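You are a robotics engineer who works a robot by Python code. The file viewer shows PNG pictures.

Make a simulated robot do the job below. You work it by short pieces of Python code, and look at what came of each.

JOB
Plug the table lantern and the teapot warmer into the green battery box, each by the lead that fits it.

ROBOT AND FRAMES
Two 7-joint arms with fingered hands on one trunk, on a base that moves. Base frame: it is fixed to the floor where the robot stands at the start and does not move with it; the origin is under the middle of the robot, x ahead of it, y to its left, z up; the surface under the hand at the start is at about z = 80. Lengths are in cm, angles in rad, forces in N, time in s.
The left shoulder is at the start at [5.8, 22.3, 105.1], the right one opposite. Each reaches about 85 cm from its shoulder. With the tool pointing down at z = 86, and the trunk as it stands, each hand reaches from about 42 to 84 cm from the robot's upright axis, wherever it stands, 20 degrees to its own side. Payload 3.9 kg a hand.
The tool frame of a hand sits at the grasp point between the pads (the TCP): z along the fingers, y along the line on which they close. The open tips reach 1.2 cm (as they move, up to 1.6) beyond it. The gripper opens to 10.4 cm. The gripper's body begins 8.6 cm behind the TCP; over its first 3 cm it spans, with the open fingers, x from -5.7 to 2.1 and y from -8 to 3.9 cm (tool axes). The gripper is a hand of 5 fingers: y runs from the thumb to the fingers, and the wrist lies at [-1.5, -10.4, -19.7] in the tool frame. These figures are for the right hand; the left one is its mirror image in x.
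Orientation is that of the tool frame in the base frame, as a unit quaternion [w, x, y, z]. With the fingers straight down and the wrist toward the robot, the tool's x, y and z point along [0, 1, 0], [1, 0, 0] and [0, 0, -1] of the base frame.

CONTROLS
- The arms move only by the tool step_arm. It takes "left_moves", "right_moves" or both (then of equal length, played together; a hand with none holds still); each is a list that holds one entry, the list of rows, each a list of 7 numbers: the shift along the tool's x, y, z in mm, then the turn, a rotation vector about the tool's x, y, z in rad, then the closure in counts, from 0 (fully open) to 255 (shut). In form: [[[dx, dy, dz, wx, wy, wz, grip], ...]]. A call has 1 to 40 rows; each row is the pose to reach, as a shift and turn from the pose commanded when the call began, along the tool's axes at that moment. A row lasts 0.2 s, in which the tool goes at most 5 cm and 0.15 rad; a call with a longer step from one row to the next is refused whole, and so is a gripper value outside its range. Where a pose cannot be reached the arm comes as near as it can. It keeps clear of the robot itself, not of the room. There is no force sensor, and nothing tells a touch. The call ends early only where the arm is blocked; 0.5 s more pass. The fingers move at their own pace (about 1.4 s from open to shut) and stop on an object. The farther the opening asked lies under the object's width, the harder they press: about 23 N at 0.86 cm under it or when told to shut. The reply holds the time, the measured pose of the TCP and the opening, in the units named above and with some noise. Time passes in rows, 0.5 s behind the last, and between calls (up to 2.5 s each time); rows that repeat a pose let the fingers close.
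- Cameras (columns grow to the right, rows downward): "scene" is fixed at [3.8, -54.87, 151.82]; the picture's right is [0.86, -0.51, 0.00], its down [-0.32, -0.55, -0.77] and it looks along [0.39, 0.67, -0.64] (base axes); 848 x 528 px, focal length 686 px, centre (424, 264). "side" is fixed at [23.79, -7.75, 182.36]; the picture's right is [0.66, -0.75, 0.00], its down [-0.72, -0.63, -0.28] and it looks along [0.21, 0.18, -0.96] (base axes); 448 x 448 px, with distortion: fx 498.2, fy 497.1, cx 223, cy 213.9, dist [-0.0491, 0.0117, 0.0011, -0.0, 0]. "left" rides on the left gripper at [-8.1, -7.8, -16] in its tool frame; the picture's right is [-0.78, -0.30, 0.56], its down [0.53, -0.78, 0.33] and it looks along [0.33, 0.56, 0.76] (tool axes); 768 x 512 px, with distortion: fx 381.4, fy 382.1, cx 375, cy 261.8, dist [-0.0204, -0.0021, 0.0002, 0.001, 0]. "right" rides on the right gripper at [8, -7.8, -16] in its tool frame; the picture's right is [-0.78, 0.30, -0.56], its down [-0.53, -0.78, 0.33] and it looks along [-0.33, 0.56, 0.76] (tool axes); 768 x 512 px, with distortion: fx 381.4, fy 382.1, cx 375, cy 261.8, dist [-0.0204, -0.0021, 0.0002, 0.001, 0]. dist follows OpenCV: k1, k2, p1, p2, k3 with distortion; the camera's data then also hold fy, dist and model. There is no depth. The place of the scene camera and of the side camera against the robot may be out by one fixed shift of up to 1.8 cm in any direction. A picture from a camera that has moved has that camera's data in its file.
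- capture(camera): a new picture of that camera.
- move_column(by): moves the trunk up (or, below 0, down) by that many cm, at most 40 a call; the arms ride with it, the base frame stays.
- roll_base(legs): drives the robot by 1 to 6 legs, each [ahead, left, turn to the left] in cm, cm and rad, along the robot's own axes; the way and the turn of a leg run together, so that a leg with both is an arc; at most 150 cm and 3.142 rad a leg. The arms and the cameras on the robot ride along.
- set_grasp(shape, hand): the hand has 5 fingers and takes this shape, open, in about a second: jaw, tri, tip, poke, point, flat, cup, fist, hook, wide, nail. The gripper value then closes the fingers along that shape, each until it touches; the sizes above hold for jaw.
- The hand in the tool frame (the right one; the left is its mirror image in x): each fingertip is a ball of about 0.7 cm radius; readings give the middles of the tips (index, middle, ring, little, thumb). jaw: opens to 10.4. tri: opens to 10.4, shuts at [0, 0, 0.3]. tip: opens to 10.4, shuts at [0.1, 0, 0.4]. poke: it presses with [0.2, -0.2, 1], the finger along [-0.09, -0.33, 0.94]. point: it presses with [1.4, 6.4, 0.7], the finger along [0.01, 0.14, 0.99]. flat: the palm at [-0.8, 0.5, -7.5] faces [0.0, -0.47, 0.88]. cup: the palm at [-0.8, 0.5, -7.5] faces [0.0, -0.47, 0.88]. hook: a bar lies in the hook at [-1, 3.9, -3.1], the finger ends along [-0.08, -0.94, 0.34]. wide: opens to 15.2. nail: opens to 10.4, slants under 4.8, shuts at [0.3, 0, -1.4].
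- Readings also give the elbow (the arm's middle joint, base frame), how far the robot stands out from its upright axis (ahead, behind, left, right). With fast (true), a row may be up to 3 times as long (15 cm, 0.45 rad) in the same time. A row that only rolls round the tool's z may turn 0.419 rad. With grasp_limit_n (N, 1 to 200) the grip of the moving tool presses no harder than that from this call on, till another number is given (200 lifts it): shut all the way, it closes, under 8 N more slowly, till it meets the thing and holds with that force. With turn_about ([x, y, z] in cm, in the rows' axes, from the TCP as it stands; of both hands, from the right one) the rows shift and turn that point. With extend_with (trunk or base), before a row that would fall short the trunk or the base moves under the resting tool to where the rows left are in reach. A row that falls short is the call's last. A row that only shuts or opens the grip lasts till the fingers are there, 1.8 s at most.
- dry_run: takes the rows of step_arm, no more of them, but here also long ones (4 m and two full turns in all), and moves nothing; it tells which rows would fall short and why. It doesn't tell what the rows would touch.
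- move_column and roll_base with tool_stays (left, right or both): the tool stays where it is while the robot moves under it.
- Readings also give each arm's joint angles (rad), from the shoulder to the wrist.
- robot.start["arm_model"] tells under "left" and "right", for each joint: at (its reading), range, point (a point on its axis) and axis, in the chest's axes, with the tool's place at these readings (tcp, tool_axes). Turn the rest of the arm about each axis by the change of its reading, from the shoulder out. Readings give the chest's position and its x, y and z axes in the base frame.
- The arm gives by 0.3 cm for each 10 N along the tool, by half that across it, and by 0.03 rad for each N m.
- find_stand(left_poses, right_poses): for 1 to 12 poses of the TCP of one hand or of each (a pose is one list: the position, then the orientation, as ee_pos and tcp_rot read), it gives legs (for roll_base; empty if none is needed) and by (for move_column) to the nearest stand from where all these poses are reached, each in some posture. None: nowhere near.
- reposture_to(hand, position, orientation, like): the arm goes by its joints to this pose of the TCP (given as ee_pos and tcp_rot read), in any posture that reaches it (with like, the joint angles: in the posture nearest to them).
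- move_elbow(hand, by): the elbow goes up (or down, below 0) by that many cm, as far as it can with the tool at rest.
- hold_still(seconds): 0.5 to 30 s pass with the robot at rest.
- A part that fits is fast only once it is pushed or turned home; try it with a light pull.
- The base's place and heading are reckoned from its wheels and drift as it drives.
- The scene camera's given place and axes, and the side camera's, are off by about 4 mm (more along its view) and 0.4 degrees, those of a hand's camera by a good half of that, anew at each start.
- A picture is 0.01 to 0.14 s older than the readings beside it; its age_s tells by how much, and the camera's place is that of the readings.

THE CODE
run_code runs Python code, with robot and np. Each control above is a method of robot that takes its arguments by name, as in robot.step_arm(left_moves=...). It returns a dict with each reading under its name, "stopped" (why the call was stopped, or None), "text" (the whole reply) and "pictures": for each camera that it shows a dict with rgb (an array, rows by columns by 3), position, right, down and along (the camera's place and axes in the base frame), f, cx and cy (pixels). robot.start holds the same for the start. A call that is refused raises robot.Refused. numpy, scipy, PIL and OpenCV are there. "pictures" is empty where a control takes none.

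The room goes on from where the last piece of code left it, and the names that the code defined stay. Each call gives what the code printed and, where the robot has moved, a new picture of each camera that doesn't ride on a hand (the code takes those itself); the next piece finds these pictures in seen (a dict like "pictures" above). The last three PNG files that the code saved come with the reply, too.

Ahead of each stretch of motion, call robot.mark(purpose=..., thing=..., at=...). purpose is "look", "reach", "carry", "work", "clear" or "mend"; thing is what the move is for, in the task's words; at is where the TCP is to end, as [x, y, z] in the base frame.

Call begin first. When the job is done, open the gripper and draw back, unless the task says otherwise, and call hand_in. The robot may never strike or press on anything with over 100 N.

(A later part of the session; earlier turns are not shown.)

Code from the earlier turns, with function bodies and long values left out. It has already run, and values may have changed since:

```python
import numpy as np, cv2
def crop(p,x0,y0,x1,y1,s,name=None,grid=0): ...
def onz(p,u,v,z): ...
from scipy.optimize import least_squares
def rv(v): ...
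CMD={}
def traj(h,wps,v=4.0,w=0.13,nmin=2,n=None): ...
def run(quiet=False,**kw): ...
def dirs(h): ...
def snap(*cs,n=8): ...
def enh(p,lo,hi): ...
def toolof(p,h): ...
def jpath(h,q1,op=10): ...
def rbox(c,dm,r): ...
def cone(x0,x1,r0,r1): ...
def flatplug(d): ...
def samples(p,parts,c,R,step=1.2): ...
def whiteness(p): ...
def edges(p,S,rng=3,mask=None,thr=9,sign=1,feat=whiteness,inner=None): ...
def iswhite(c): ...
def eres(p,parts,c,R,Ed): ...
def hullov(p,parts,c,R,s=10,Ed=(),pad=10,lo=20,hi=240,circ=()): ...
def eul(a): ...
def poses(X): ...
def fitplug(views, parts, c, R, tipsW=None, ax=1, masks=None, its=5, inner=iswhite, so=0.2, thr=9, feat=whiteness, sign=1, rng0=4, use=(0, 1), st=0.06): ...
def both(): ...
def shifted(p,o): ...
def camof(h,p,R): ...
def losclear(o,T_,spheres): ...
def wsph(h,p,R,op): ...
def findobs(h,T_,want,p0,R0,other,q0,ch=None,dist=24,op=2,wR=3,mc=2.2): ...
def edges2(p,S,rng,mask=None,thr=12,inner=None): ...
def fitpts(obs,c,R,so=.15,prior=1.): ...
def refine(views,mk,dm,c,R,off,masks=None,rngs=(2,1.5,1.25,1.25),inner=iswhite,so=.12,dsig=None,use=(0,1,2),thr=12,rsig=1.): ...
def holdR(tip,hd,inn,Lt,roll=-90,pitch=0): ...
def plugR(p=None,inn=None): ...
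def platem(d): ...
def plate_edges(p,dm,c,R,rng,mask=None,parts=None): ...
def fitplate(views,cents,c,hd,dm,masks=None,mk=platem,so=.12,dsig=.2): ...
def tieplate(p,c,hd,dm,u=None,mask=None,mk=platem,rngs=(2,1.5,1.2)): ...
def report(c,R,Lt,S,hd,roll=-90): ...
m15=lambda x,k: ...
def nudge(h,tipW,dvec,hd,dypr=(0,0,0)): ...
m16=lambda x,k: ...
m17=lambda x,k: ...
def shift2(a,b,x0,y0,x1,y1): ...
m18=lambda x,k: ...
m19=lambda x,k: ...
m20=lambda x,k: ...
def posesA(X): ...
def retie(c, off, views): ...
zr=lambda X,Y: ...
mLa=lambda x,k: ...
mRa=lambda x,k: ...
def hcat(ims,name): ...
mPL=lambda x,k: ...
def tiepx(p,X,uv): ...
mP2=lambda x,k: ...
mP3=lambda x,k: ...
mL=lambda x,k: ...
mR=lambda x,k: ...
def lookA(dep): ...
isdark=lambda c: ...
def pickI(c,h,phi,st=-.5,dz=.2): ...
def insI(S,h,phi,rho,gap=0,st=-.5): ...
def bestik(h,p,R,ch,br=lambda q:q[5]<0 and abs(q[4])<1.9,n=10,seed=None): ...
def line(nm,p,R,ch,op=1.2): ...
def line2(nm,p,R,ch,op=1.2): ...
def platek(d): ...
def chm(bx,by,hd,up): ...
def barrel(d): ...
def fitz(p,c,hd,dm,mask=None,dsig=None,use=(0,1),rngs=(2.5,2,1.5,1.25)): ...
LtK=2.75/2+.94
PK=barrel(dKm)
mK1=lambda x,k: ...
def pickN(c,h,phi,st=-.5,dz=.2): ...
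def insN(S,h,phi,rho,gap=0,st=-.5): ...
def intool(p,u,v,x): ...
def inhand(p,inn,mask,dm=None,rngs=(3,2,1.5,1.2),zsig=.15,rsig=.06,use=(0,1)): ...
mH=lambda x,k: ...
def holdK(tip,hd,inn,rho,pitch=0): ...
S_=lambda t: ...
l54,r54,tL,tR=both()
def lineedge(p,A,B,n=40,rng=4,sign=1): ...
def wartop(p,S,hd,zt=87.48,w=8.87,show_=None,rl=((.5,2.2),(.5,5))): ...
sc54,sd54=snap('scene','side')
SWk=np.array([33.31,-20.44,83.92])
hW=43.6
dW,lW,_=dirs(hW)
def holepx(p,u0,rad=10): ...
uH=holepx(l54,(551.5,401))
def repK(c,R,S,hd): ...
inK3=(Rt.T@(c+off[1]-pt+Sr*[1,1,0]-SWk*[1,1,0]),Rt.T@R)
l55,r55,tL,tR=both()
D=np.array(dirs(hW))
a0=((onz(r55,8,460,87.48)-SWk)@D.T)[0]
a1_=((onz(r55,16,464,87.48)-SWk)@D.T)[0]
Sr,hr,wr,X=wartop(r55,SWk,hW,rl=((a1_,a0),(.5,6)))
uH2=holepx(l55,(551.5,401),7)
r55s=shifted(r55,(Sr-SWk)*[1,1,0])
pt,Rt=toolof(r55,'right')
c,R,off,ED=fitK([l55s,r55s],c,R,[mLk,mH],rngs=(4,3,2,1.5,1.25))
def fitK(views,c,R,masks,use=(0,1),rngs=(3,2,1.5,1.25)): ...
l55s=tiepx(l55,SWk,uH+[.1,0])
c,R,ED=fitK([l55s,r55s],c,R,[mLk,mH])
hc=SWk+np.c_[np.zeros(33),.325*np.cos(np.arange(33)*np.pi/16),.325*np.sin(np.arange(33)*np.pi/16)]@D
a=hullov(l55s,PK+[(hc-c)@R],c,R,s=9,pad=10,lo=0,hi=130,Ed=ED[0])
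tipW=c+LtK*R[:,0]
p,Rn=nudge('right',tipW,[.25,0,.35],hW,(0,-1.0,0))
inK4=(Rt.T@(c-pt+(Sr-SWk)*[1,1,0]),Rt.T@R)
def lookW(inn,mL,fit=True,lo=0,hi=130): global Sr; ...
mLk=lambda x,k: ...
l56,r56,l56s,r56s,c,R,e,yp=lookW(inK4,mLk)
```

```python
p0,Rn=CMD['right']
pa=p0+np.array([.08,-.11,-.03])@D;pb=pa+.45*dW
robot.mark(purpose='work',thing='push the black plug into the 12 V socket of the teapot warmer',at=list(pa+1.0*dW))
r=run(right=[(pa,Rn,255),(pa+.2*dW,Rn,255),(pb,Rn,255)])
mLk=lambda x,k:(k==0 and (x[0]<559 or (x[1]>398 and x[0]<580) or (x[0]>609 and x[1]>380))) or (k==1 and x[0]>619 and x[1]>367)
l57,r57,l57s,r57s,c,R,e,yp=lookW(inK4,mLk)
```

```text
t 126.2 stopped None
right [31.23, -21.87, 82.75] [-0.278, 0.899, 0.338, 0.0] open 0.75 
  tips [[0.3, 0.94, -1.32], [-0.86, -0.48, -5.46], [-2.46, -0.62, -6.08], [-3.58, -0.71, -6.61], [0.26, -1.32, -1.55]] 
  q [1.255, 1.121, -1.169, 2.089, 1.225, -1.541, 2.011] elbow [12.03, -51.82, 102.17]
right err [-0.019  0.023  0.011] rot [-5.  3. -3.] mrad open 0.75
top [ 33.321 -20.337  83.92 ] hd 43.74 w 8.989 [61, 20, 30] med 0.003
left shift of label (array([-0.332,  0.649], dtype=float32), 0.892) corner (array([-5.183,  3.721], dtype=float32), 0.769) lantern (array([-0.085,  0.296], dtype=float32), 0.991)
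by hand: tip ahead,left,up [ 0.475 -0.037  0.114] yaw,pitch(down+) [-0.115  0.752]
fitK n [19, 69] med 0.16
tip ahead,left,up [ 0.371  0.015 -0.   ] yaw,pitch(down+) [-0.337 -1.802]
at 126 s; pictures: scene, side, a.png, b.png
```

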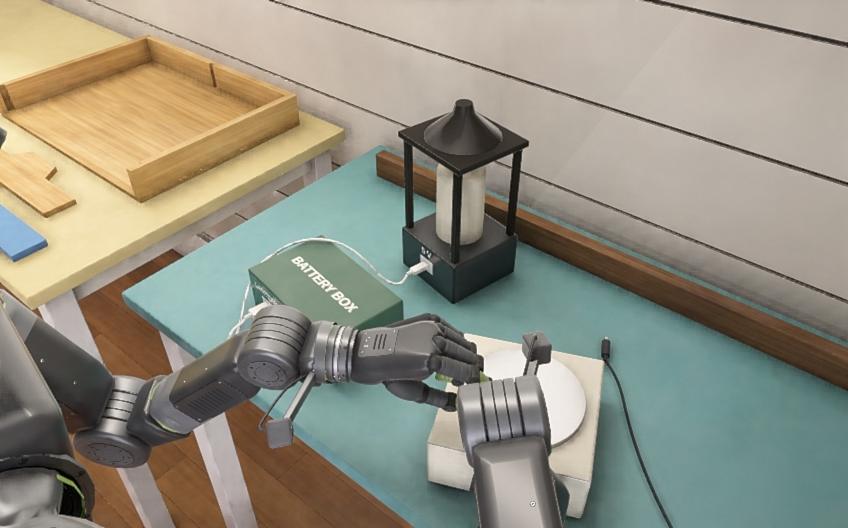

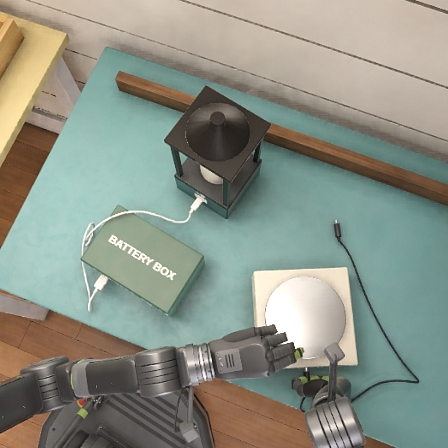

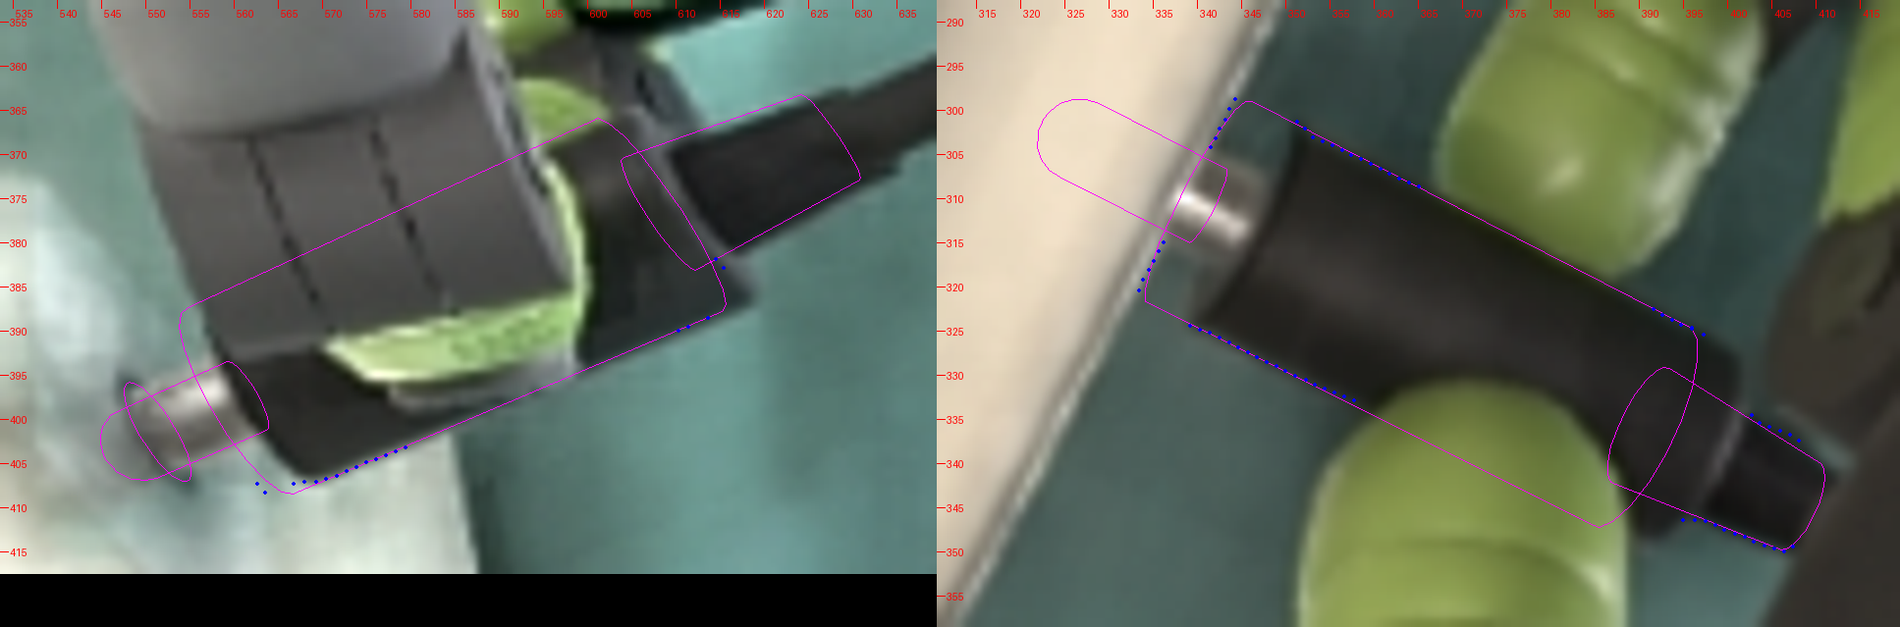

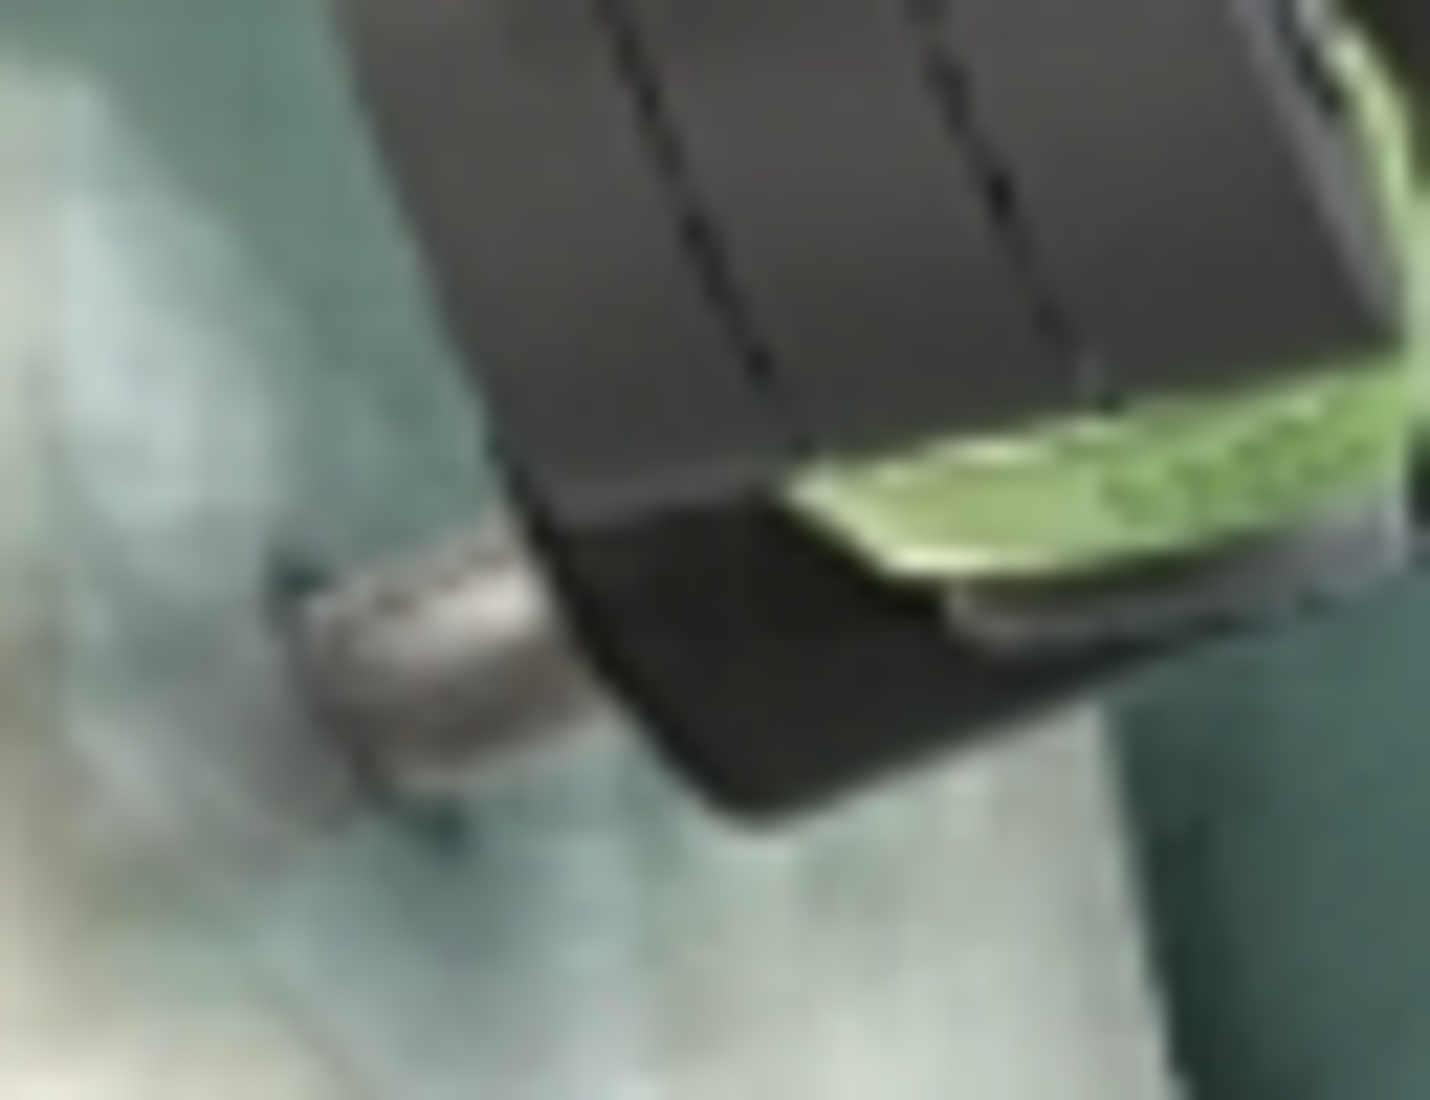

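```python
inK5,c,R,Ed=inhand(r57,(inK4[0]-.3*inK4[1][:,0],inK4[1]),lambda x,k:(343<x[0]<358 or (343<x[0]<365 and x[1]<312) or 391<x[0]<408),zsig=.05)
r=run(right=[(pb,Rn,255)]*2,grasp_limit_n=12)
mH=lambda x,k:(x[0]<358 and k==0 and x[0]>343) or (343<x[0]<365 and x[1]<312) or 391<x[0]<408
l58,r58,l58s,r58s,c,R,e,yp=lookW(inK5,mLk,fit=False)
```

```text
in hand [ 0.255  0.109 -0.618] axis [0.975 0.018 0.221] phi 12.8 67 med 0.17
t 127.0 stopped None
right [31.23, -21.85, 82.77] [-0.278, 0.899, 0.338, 0.0] open 0.67 
  tips [[0.32, 0.91, -1.37], [-0.86, -0.2, -5.83], [-2.47, -0.44, -6.58], [-3.68, -0.69, -6.99], [0.27, -1.17, -1.62]] 
  q [1.255, 1.121, -1.169, 2.091, 1.223, -1.539, 2.012] elbow [12.03, -51.82, 102.17]
right err [-0.019  0.043  0.031] rot [-5.  3. -3.] mrad open 0.67
top [ 33.317 -20.34   83.92 ] hd 43.76 w 8.993 [61, 20, 30] med 0.003
left shift of label (array([-0.151,  0.405], dtype=float32), 0.92) corner (array([-5.144,  3.7  ], dtype=float32), 0.767) lantern (array([0.076, 0.247], dtype=float32), 0.993)
by hand: tip ahead,left,up [-0.021  0.069 -0.524] yaw,pitch(down+) [0.124 0.872]
tip ahead,left,up [-0.021  0.069 -0.524] yaw,pitch(down+) [0.124 0.872]
at 127 s; pictures: scene, side, a.png, b.png
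```

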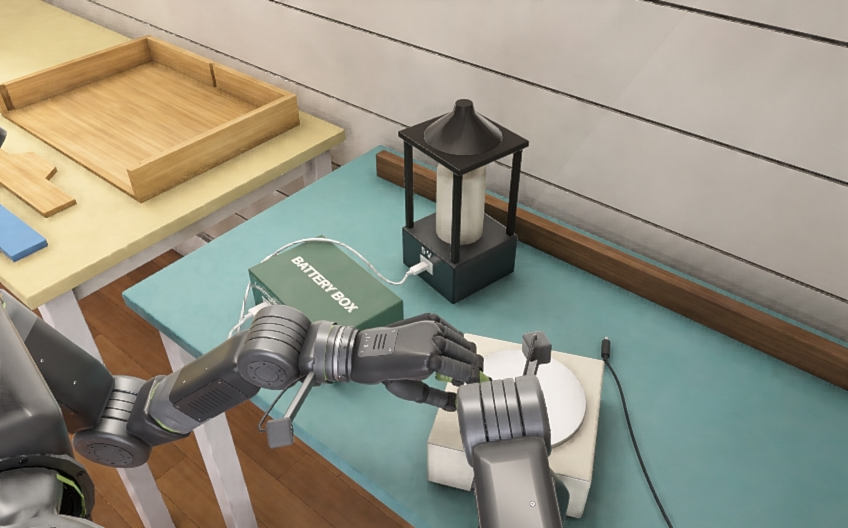

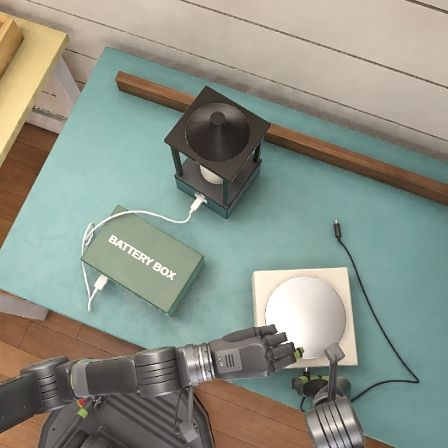

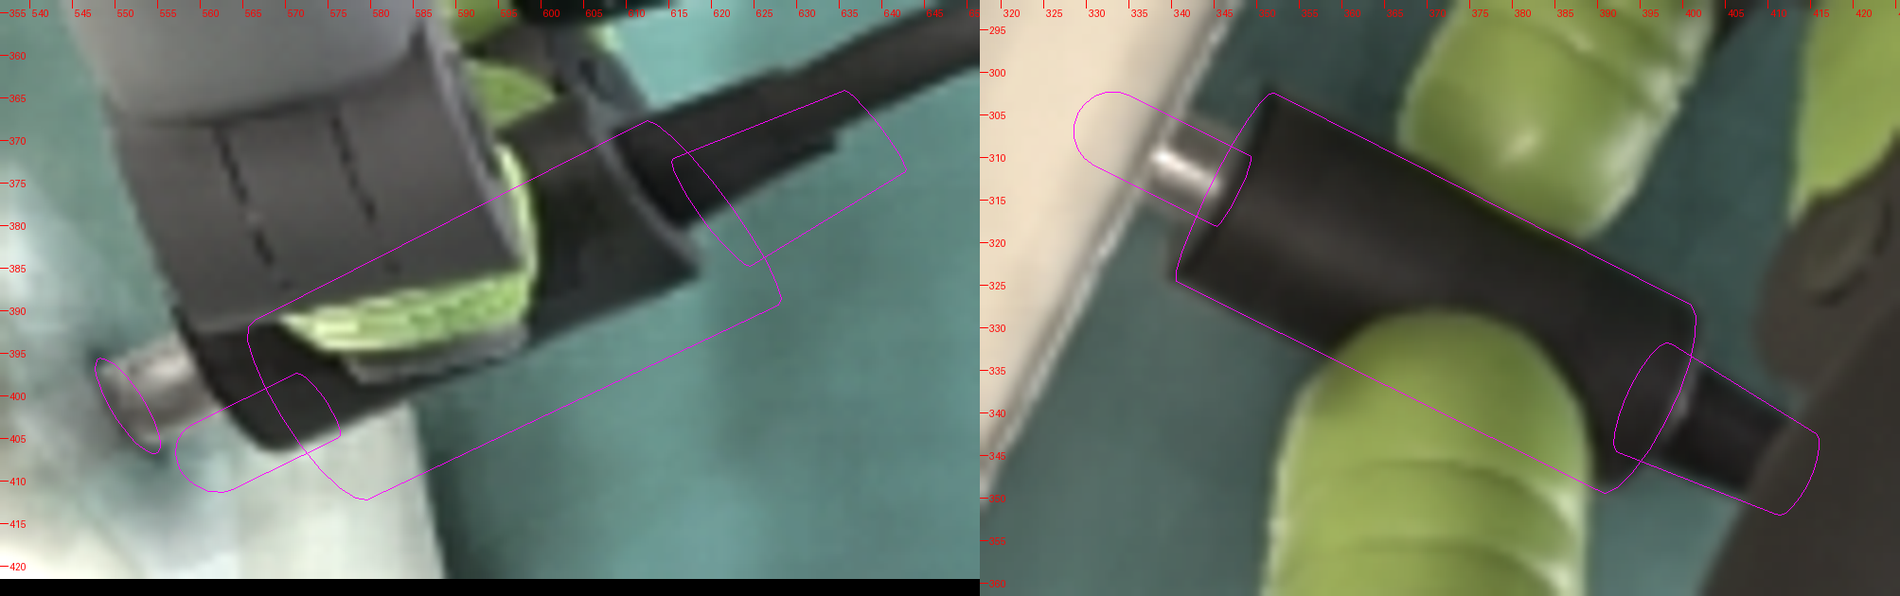

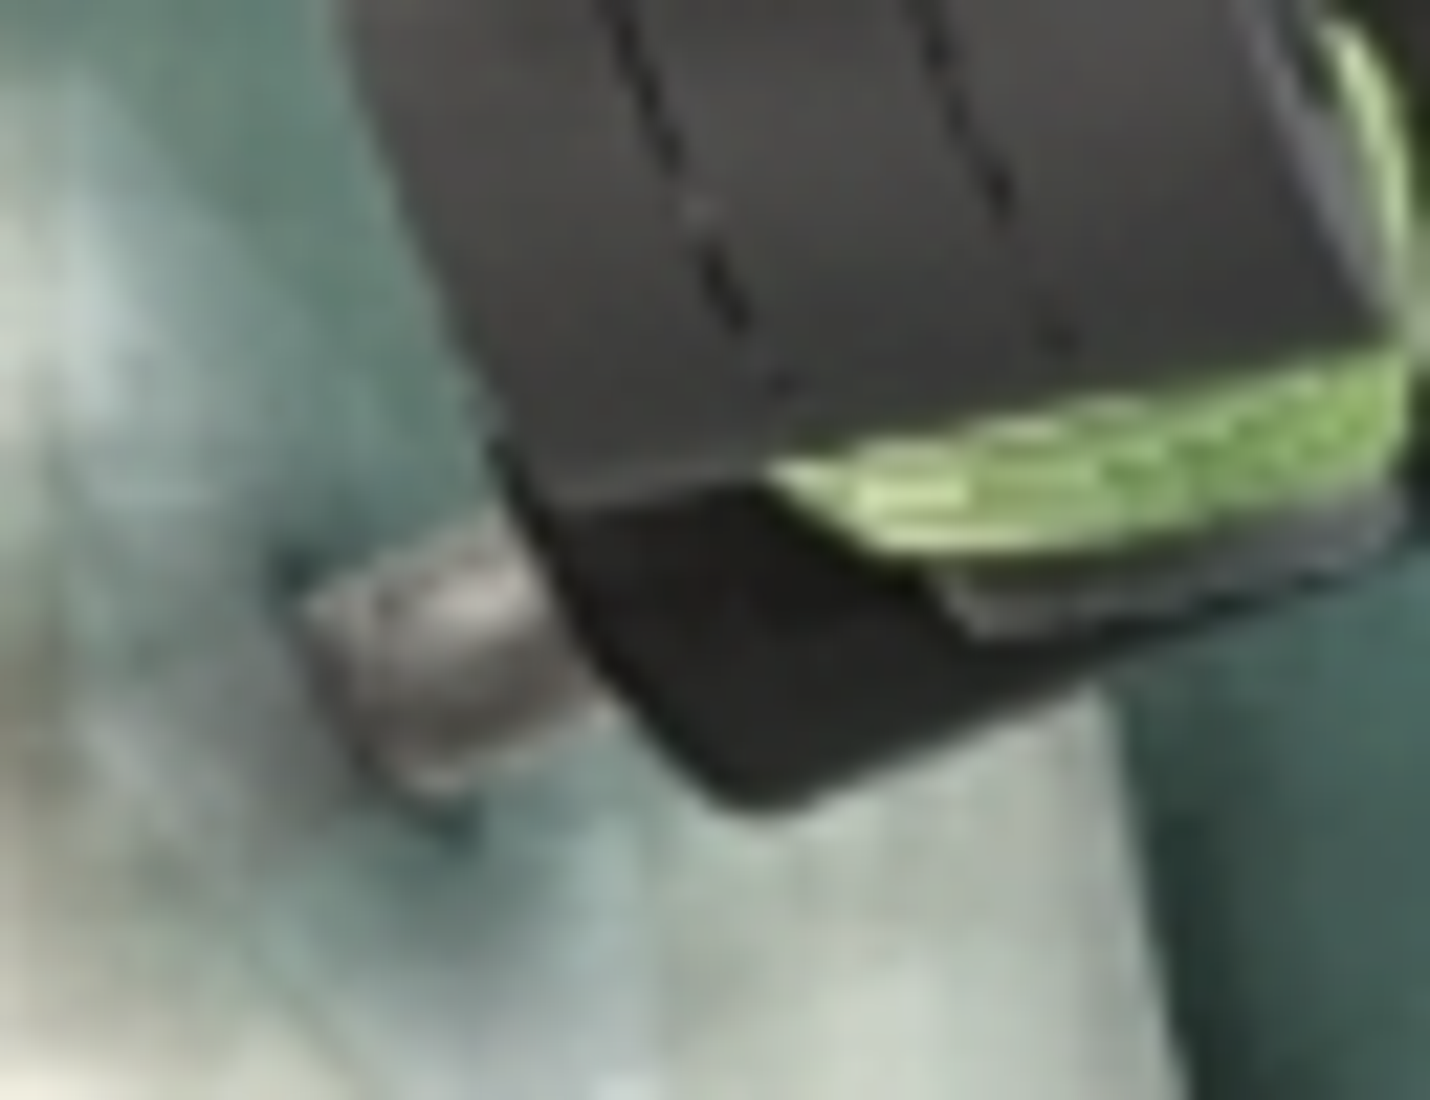

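```python
inK5=(inK4[0]-.3*inK4[1][:,0],inK4[1])
pc=pb+.5*dW
r=run(right=[(pb,Rn,255),(pb+.2*dW,Rn,255),(pc,Rn,255)],grasp_limit_n=22)
l59,r59,l59s,r59s,c,R,e,yp=lookW(inK5,mLk,fit=False)
```

```text
t 128.2 stopped None
right [31.34, -21.71, 82.85] [-0.278, 0.899, 0.337, -0.001] open 0.55 
  tips [[0.35, 0.85, -1.42], [-0.94, -0.21, -5.89], [-2.4, -0.42, -6.5], [-3.68, -0.69, -6.99], [0.2, -1.13, -1.56]] 
  q [1.258, 1.108, -1.169, 2.08, 1.223, -1.545, 2.012] elbow [11.88, -51.57, 101.87]
right err [-0.271 -0.162  0.111] rot [-5.  5. -4.] mrad open 0.55
top [ 33.272 -20.433  83.92 ] hd 43.72 w 8.917 [63, 20, 30] med 0.002
left shift of label (array([-0.819,  1.289], dtype=float32), 0.917) corner (array([-2.931,  3.353], dtype=float32), 0.597) lantern (array([-0.122,  0.619], dtype=float32), 0.994)
by hand: tip ahead,left,up [ 0.407 -0.04   0.034] yaw,pitch(down+) [-0.233  0.748]
tip ahead,left,up [ 0.407 -0.04   0.034] yaw,pitch(down+) [-0.233  0.748]
at 128 s; pictures: scene, side, a.png, b.png
```

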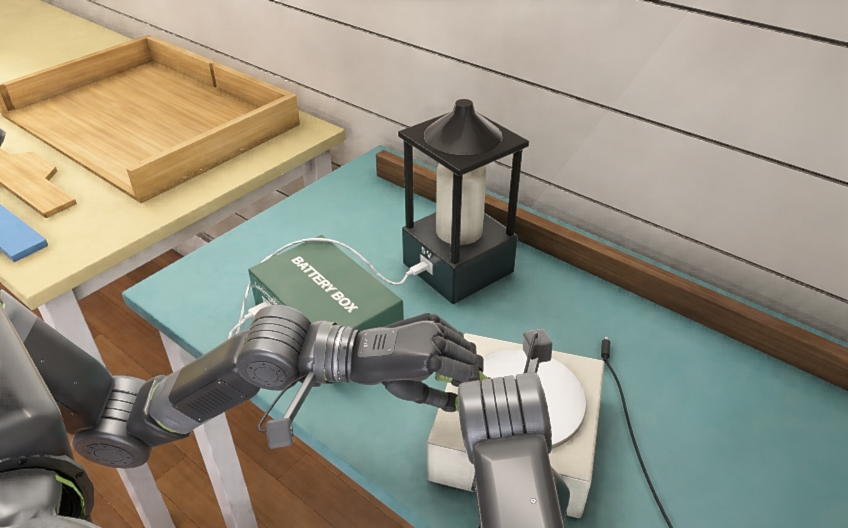

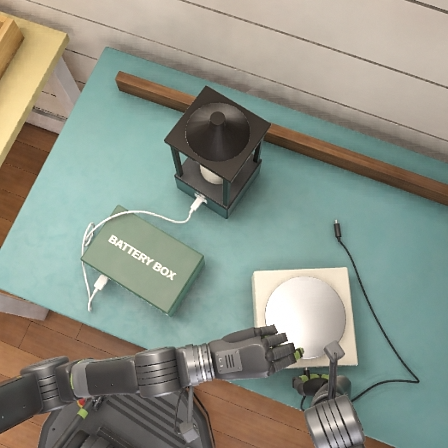

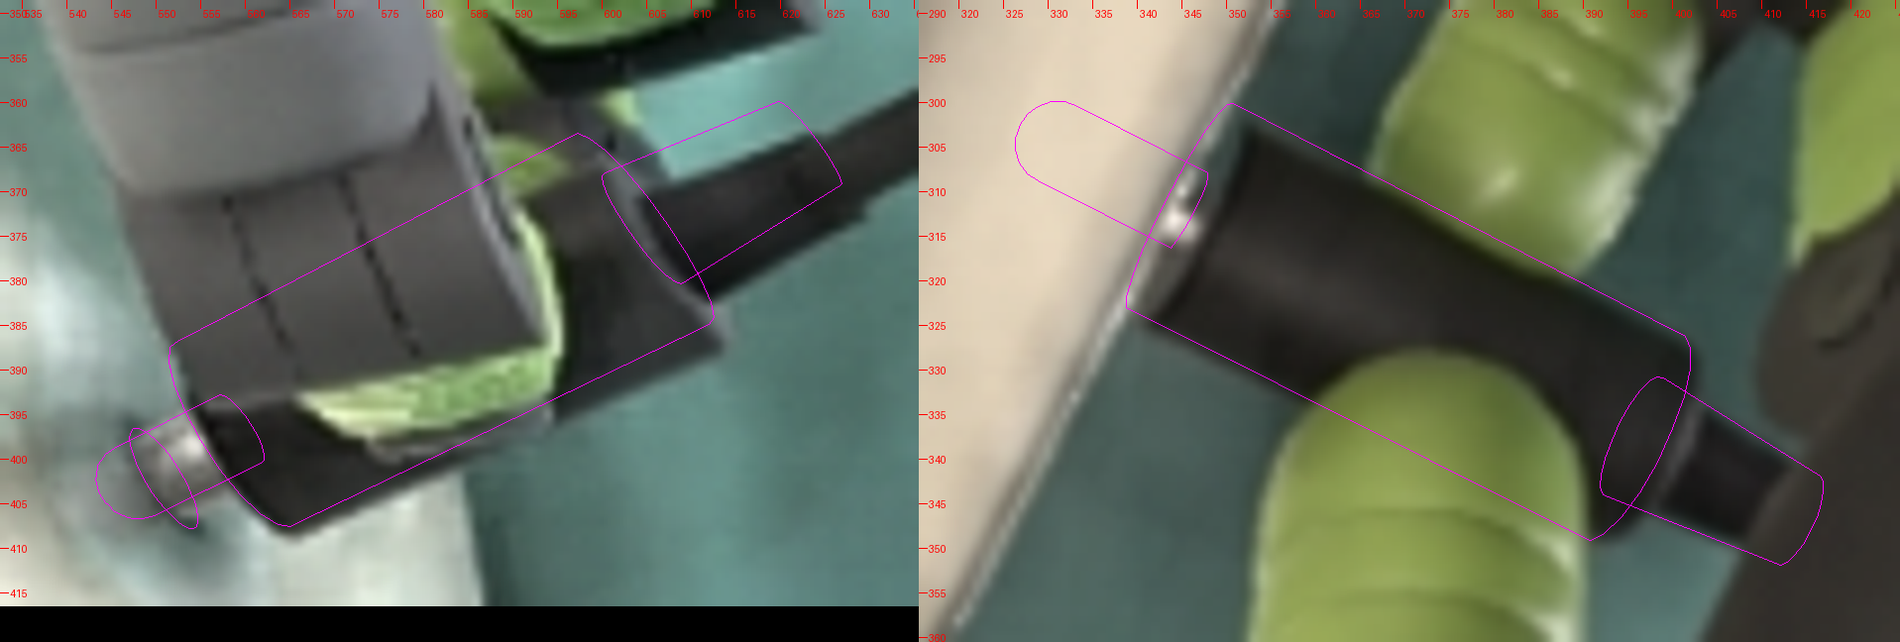

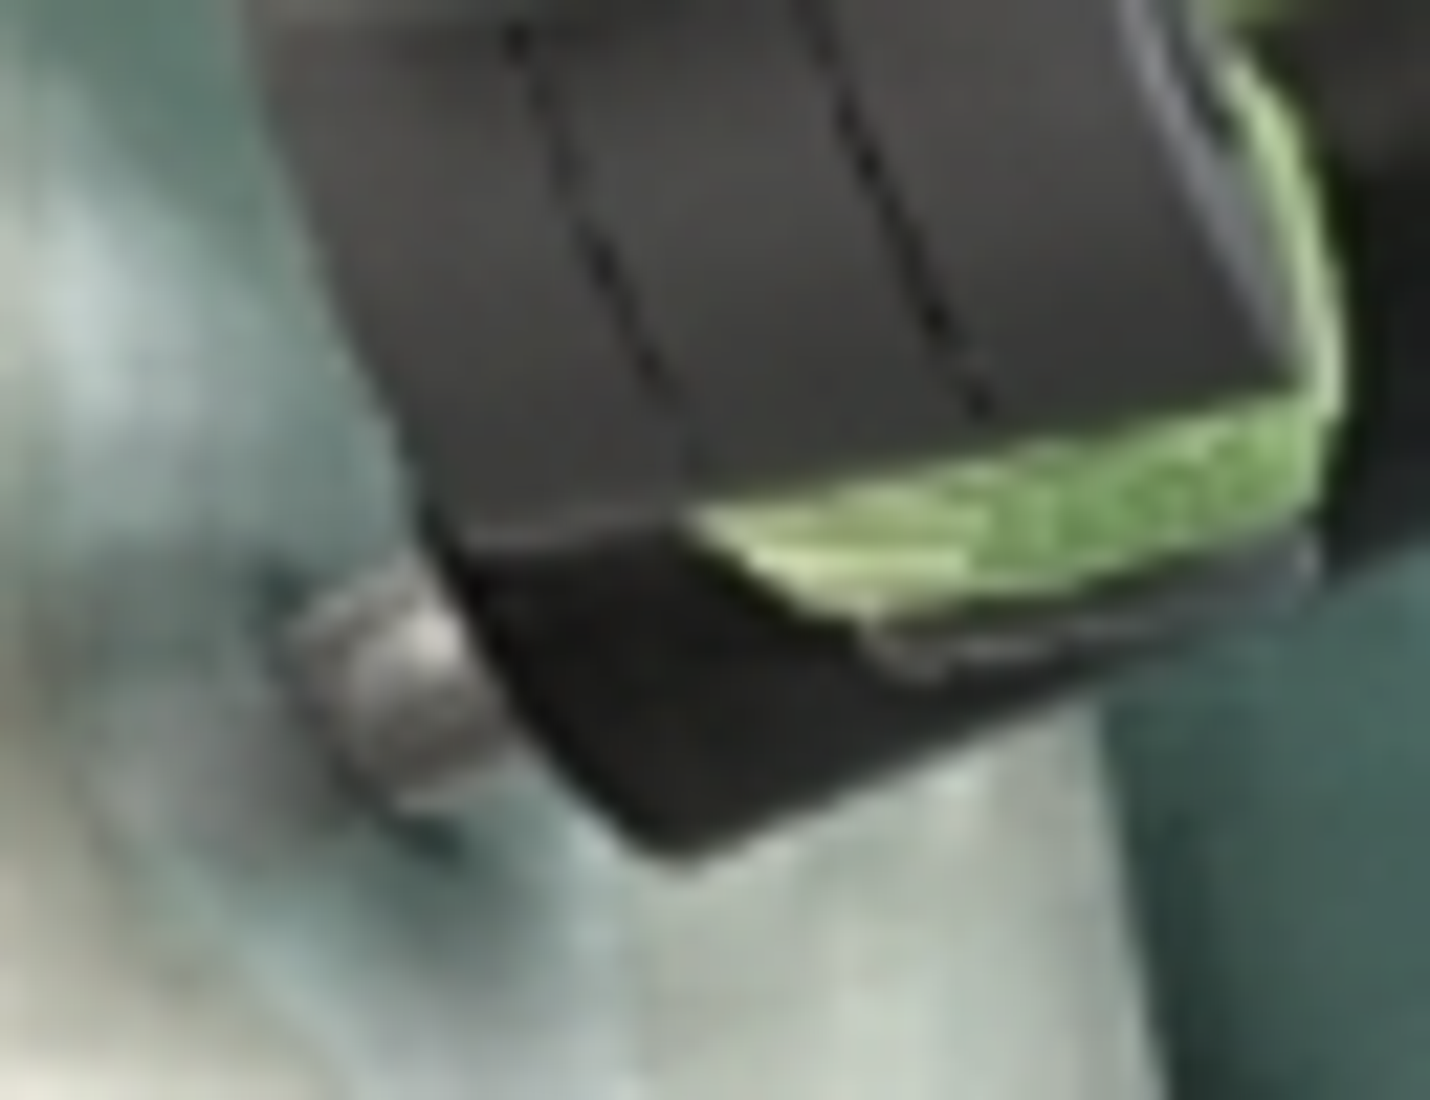

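```python
pd=pc+.6*dW+[0,0,.06]
r=run(right=traj('right',[(pd,Rn,255)],n=3))
l60,r60,l60s,r60s,c,R,e,yp=lookW(inK5,mLk,fit=False)
sd60=snap('side');print('warmer shift in side cam',shift2(sd54,sd60,245,260,365,310))
```

```text
t 129.1 stopped None
right [31.75, -21.32, 82.83] [-0.278, 0.9, 0.337, -0.001] open 0.54 
  tips [[0.35, 0.85, -1.42], [-0.94, -0.21, -5.89], [-2.4, -0.42, -6.5], [-3.68, -0.69, -6.99], [0.09, -1.1, -1.59]] 
  q [1.262, 1.091, -1.169, 2.065, 1.222, -1.553, 2.012] elbow [12.32, -51.02, 101.85]
right err [-0.295 -0.186  0.031] rot [-6.  5. -5.] mrad open 0.54
top [ 33.393 -20.378  83.92 ] hd 43.71 w 8.945 [65, 20, 30] med 0.003
left shift of label (array([-0.011,  0.49 ], dtype=float32), 0.687) corner (array([-1.04 ,  1.667], dtype=float32), 0.578) lantern (array([-0.133,  0.695], dtype=float32), 0.98)
by hand: tip ahead,left,up [ 0.942 -0.079  0.118] yaw,pitch(down+) [-0.273  0.818]
tip ahead,left,up [ 0.942 -0.079  0.118] yaw,pitch(down+) [-0.273  0.818]
warmer shift in side cam (array([-0.005,  0.012], dtype=float32), 0.999)
at 129 s; pictures: scene, side, a.png, b.png
```

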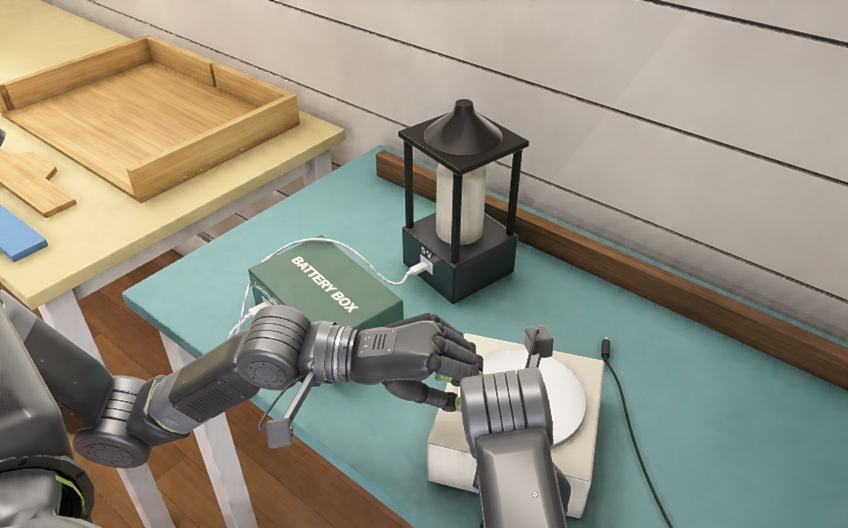

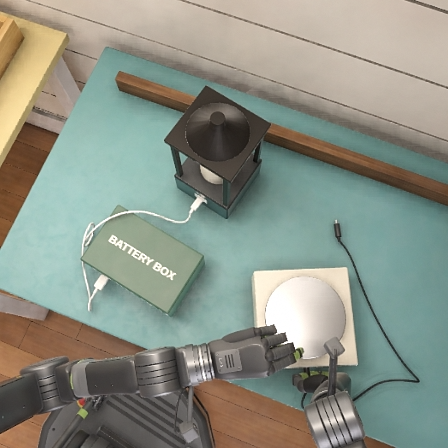

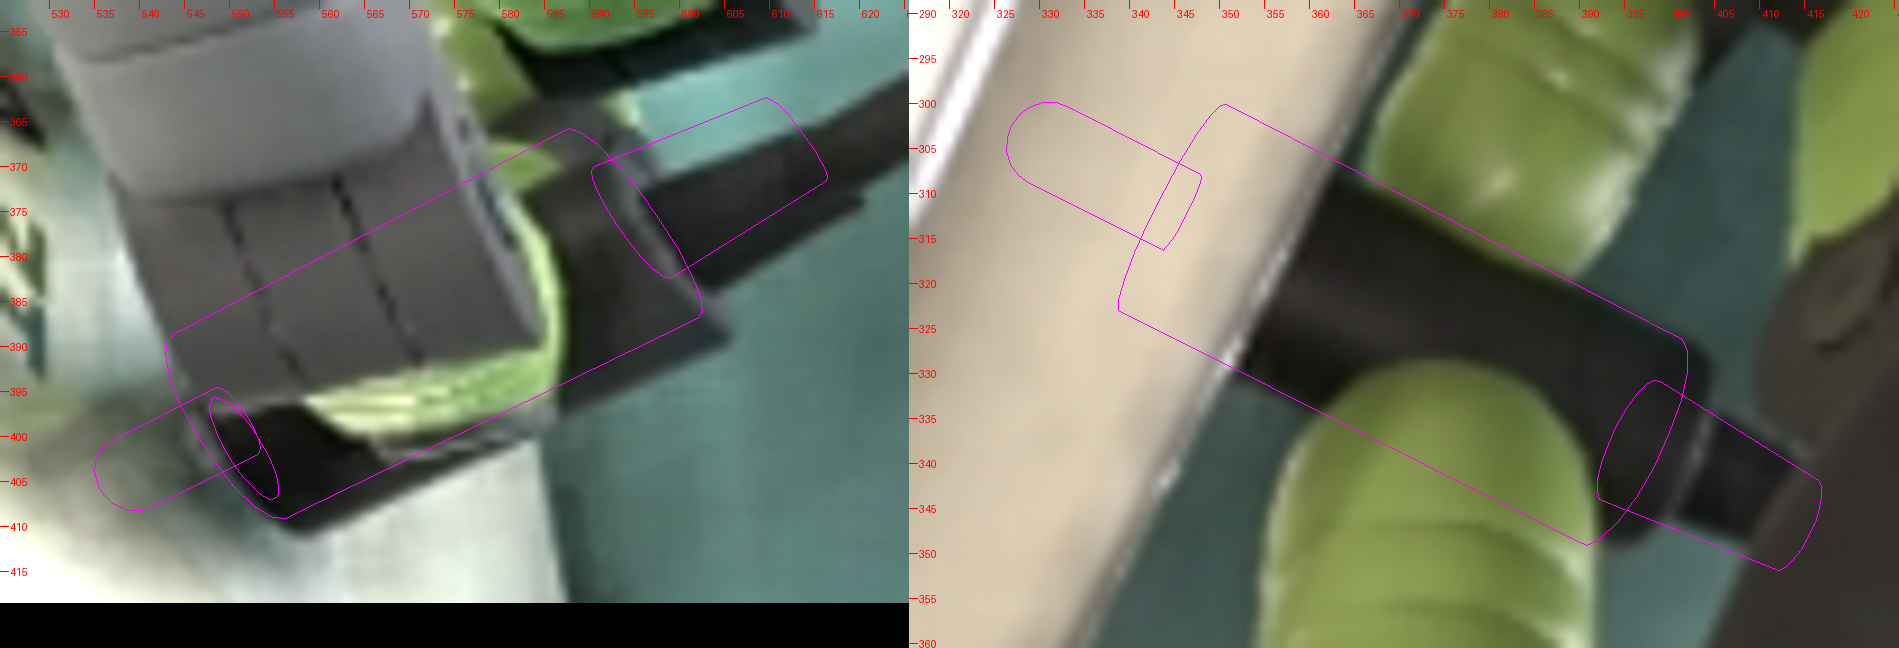

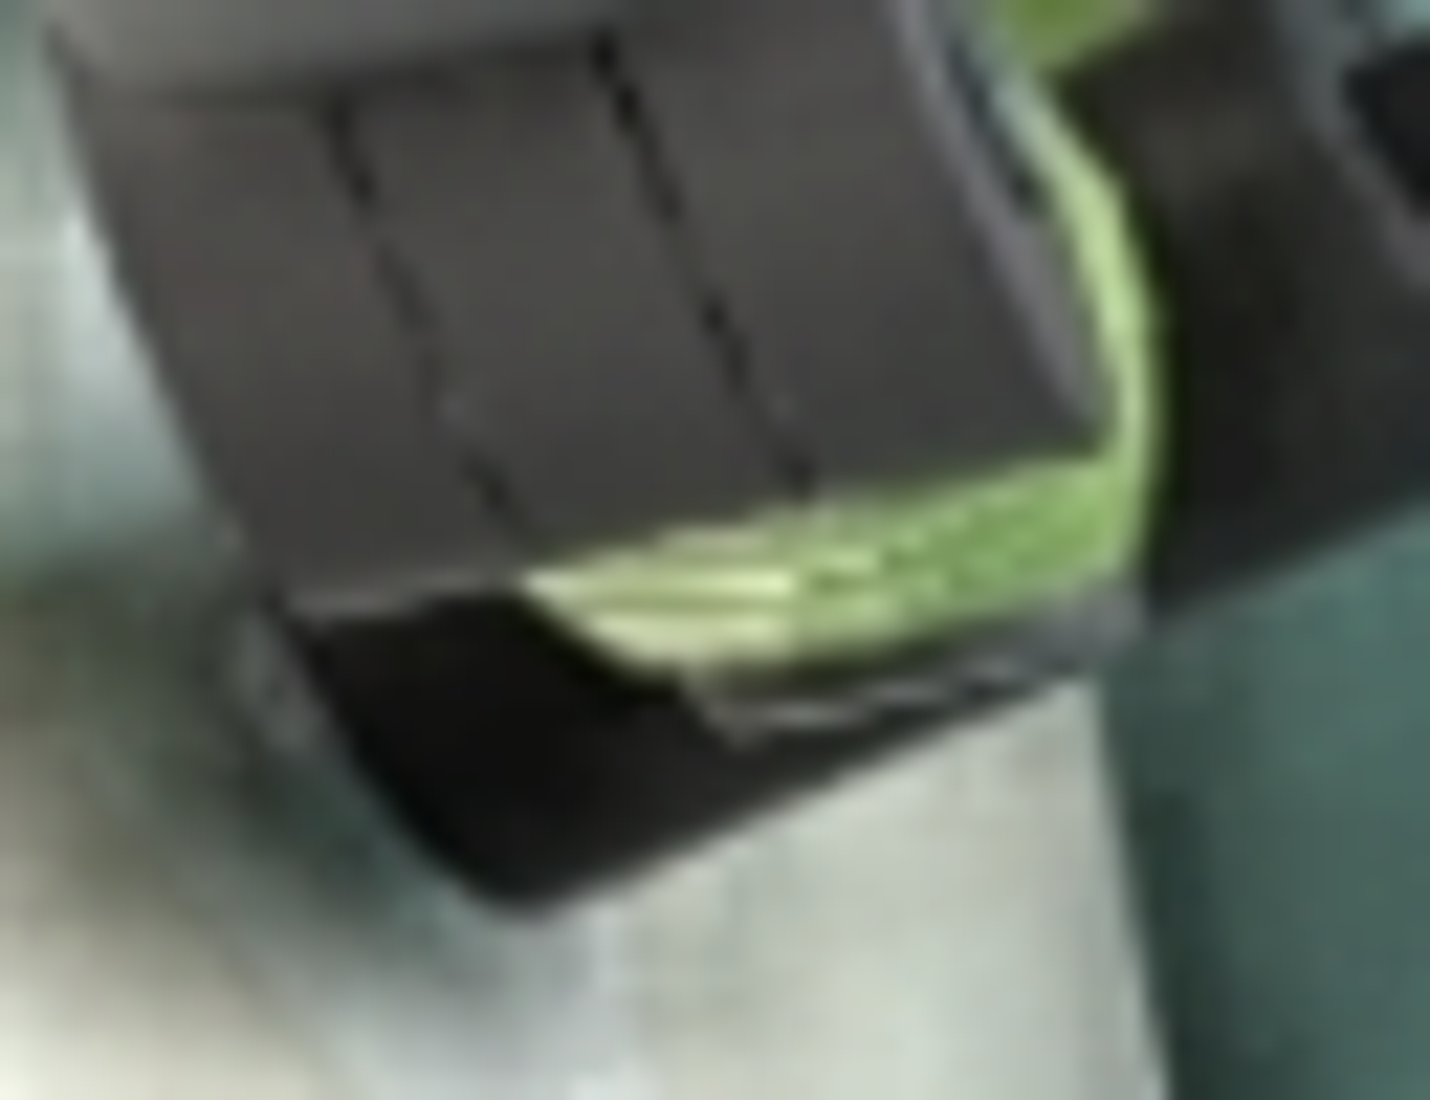

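```python
pe=pd+.42*dW
r=run(right=traj('right',[(pe,Rn,255)],n=2))
inK6=(inK4[0]-.42*inK4[1][:,0],inK4[1])
l61,r61,l61s,r61s,c,R,e,yp=lookW(inK6,mLk,fit=False)
sd61=snap('side');print('warmer shift in side cam',shift2(sd54,sd61,245,260,365,310))
```

```text
t 130.0 stopped None
right [31.88, -21.0, 82.91] [-0.278, 0.9, 0.337, -0.001] open 0.54 
  tips [[0.35, 0.85, -1.42], [-0.94, -0.21, -5.89], [-2.4, -0.42, -6.5], [-3.68, -0.69, -6.99], [0.23, -1.03, -1.64]] 
  q [1.265, 1.08, -1.169, 2.056, 1.22, -1.557, 2.014] elbow [13.14, -50.77, 101.72]
right err [-0.469 -0.155  0.111] rot [-6.  5. -5.] mrad open 0.54
top [ 33.37 -20.18  83.92] hd 43.68 w 8.872 [65, 20, 30] med 0.004
left shift of label (array([-1.866, -5.16 ], dtype=float32), 0.292) corner (array([-7.07 ,  6.661], dtype=float32), 0.49) lantern (array([-0.364,  1.161], dtype=float32), 0.945)
by hand: tip ahead,left,up [ 0.921 -0.035  0.029] yaw,pitch(down+) [-0.371  0.771]
tip ahead,left,up [ 0.921 -0.035  0.029] yaw,pitch(down+) [-0.371  0.771]
warmer shift in side cam (array([-0.158, -0.657], dtype=float32), 0.995)
at 130 s; pictures: scene, side, a.png, b.png
```

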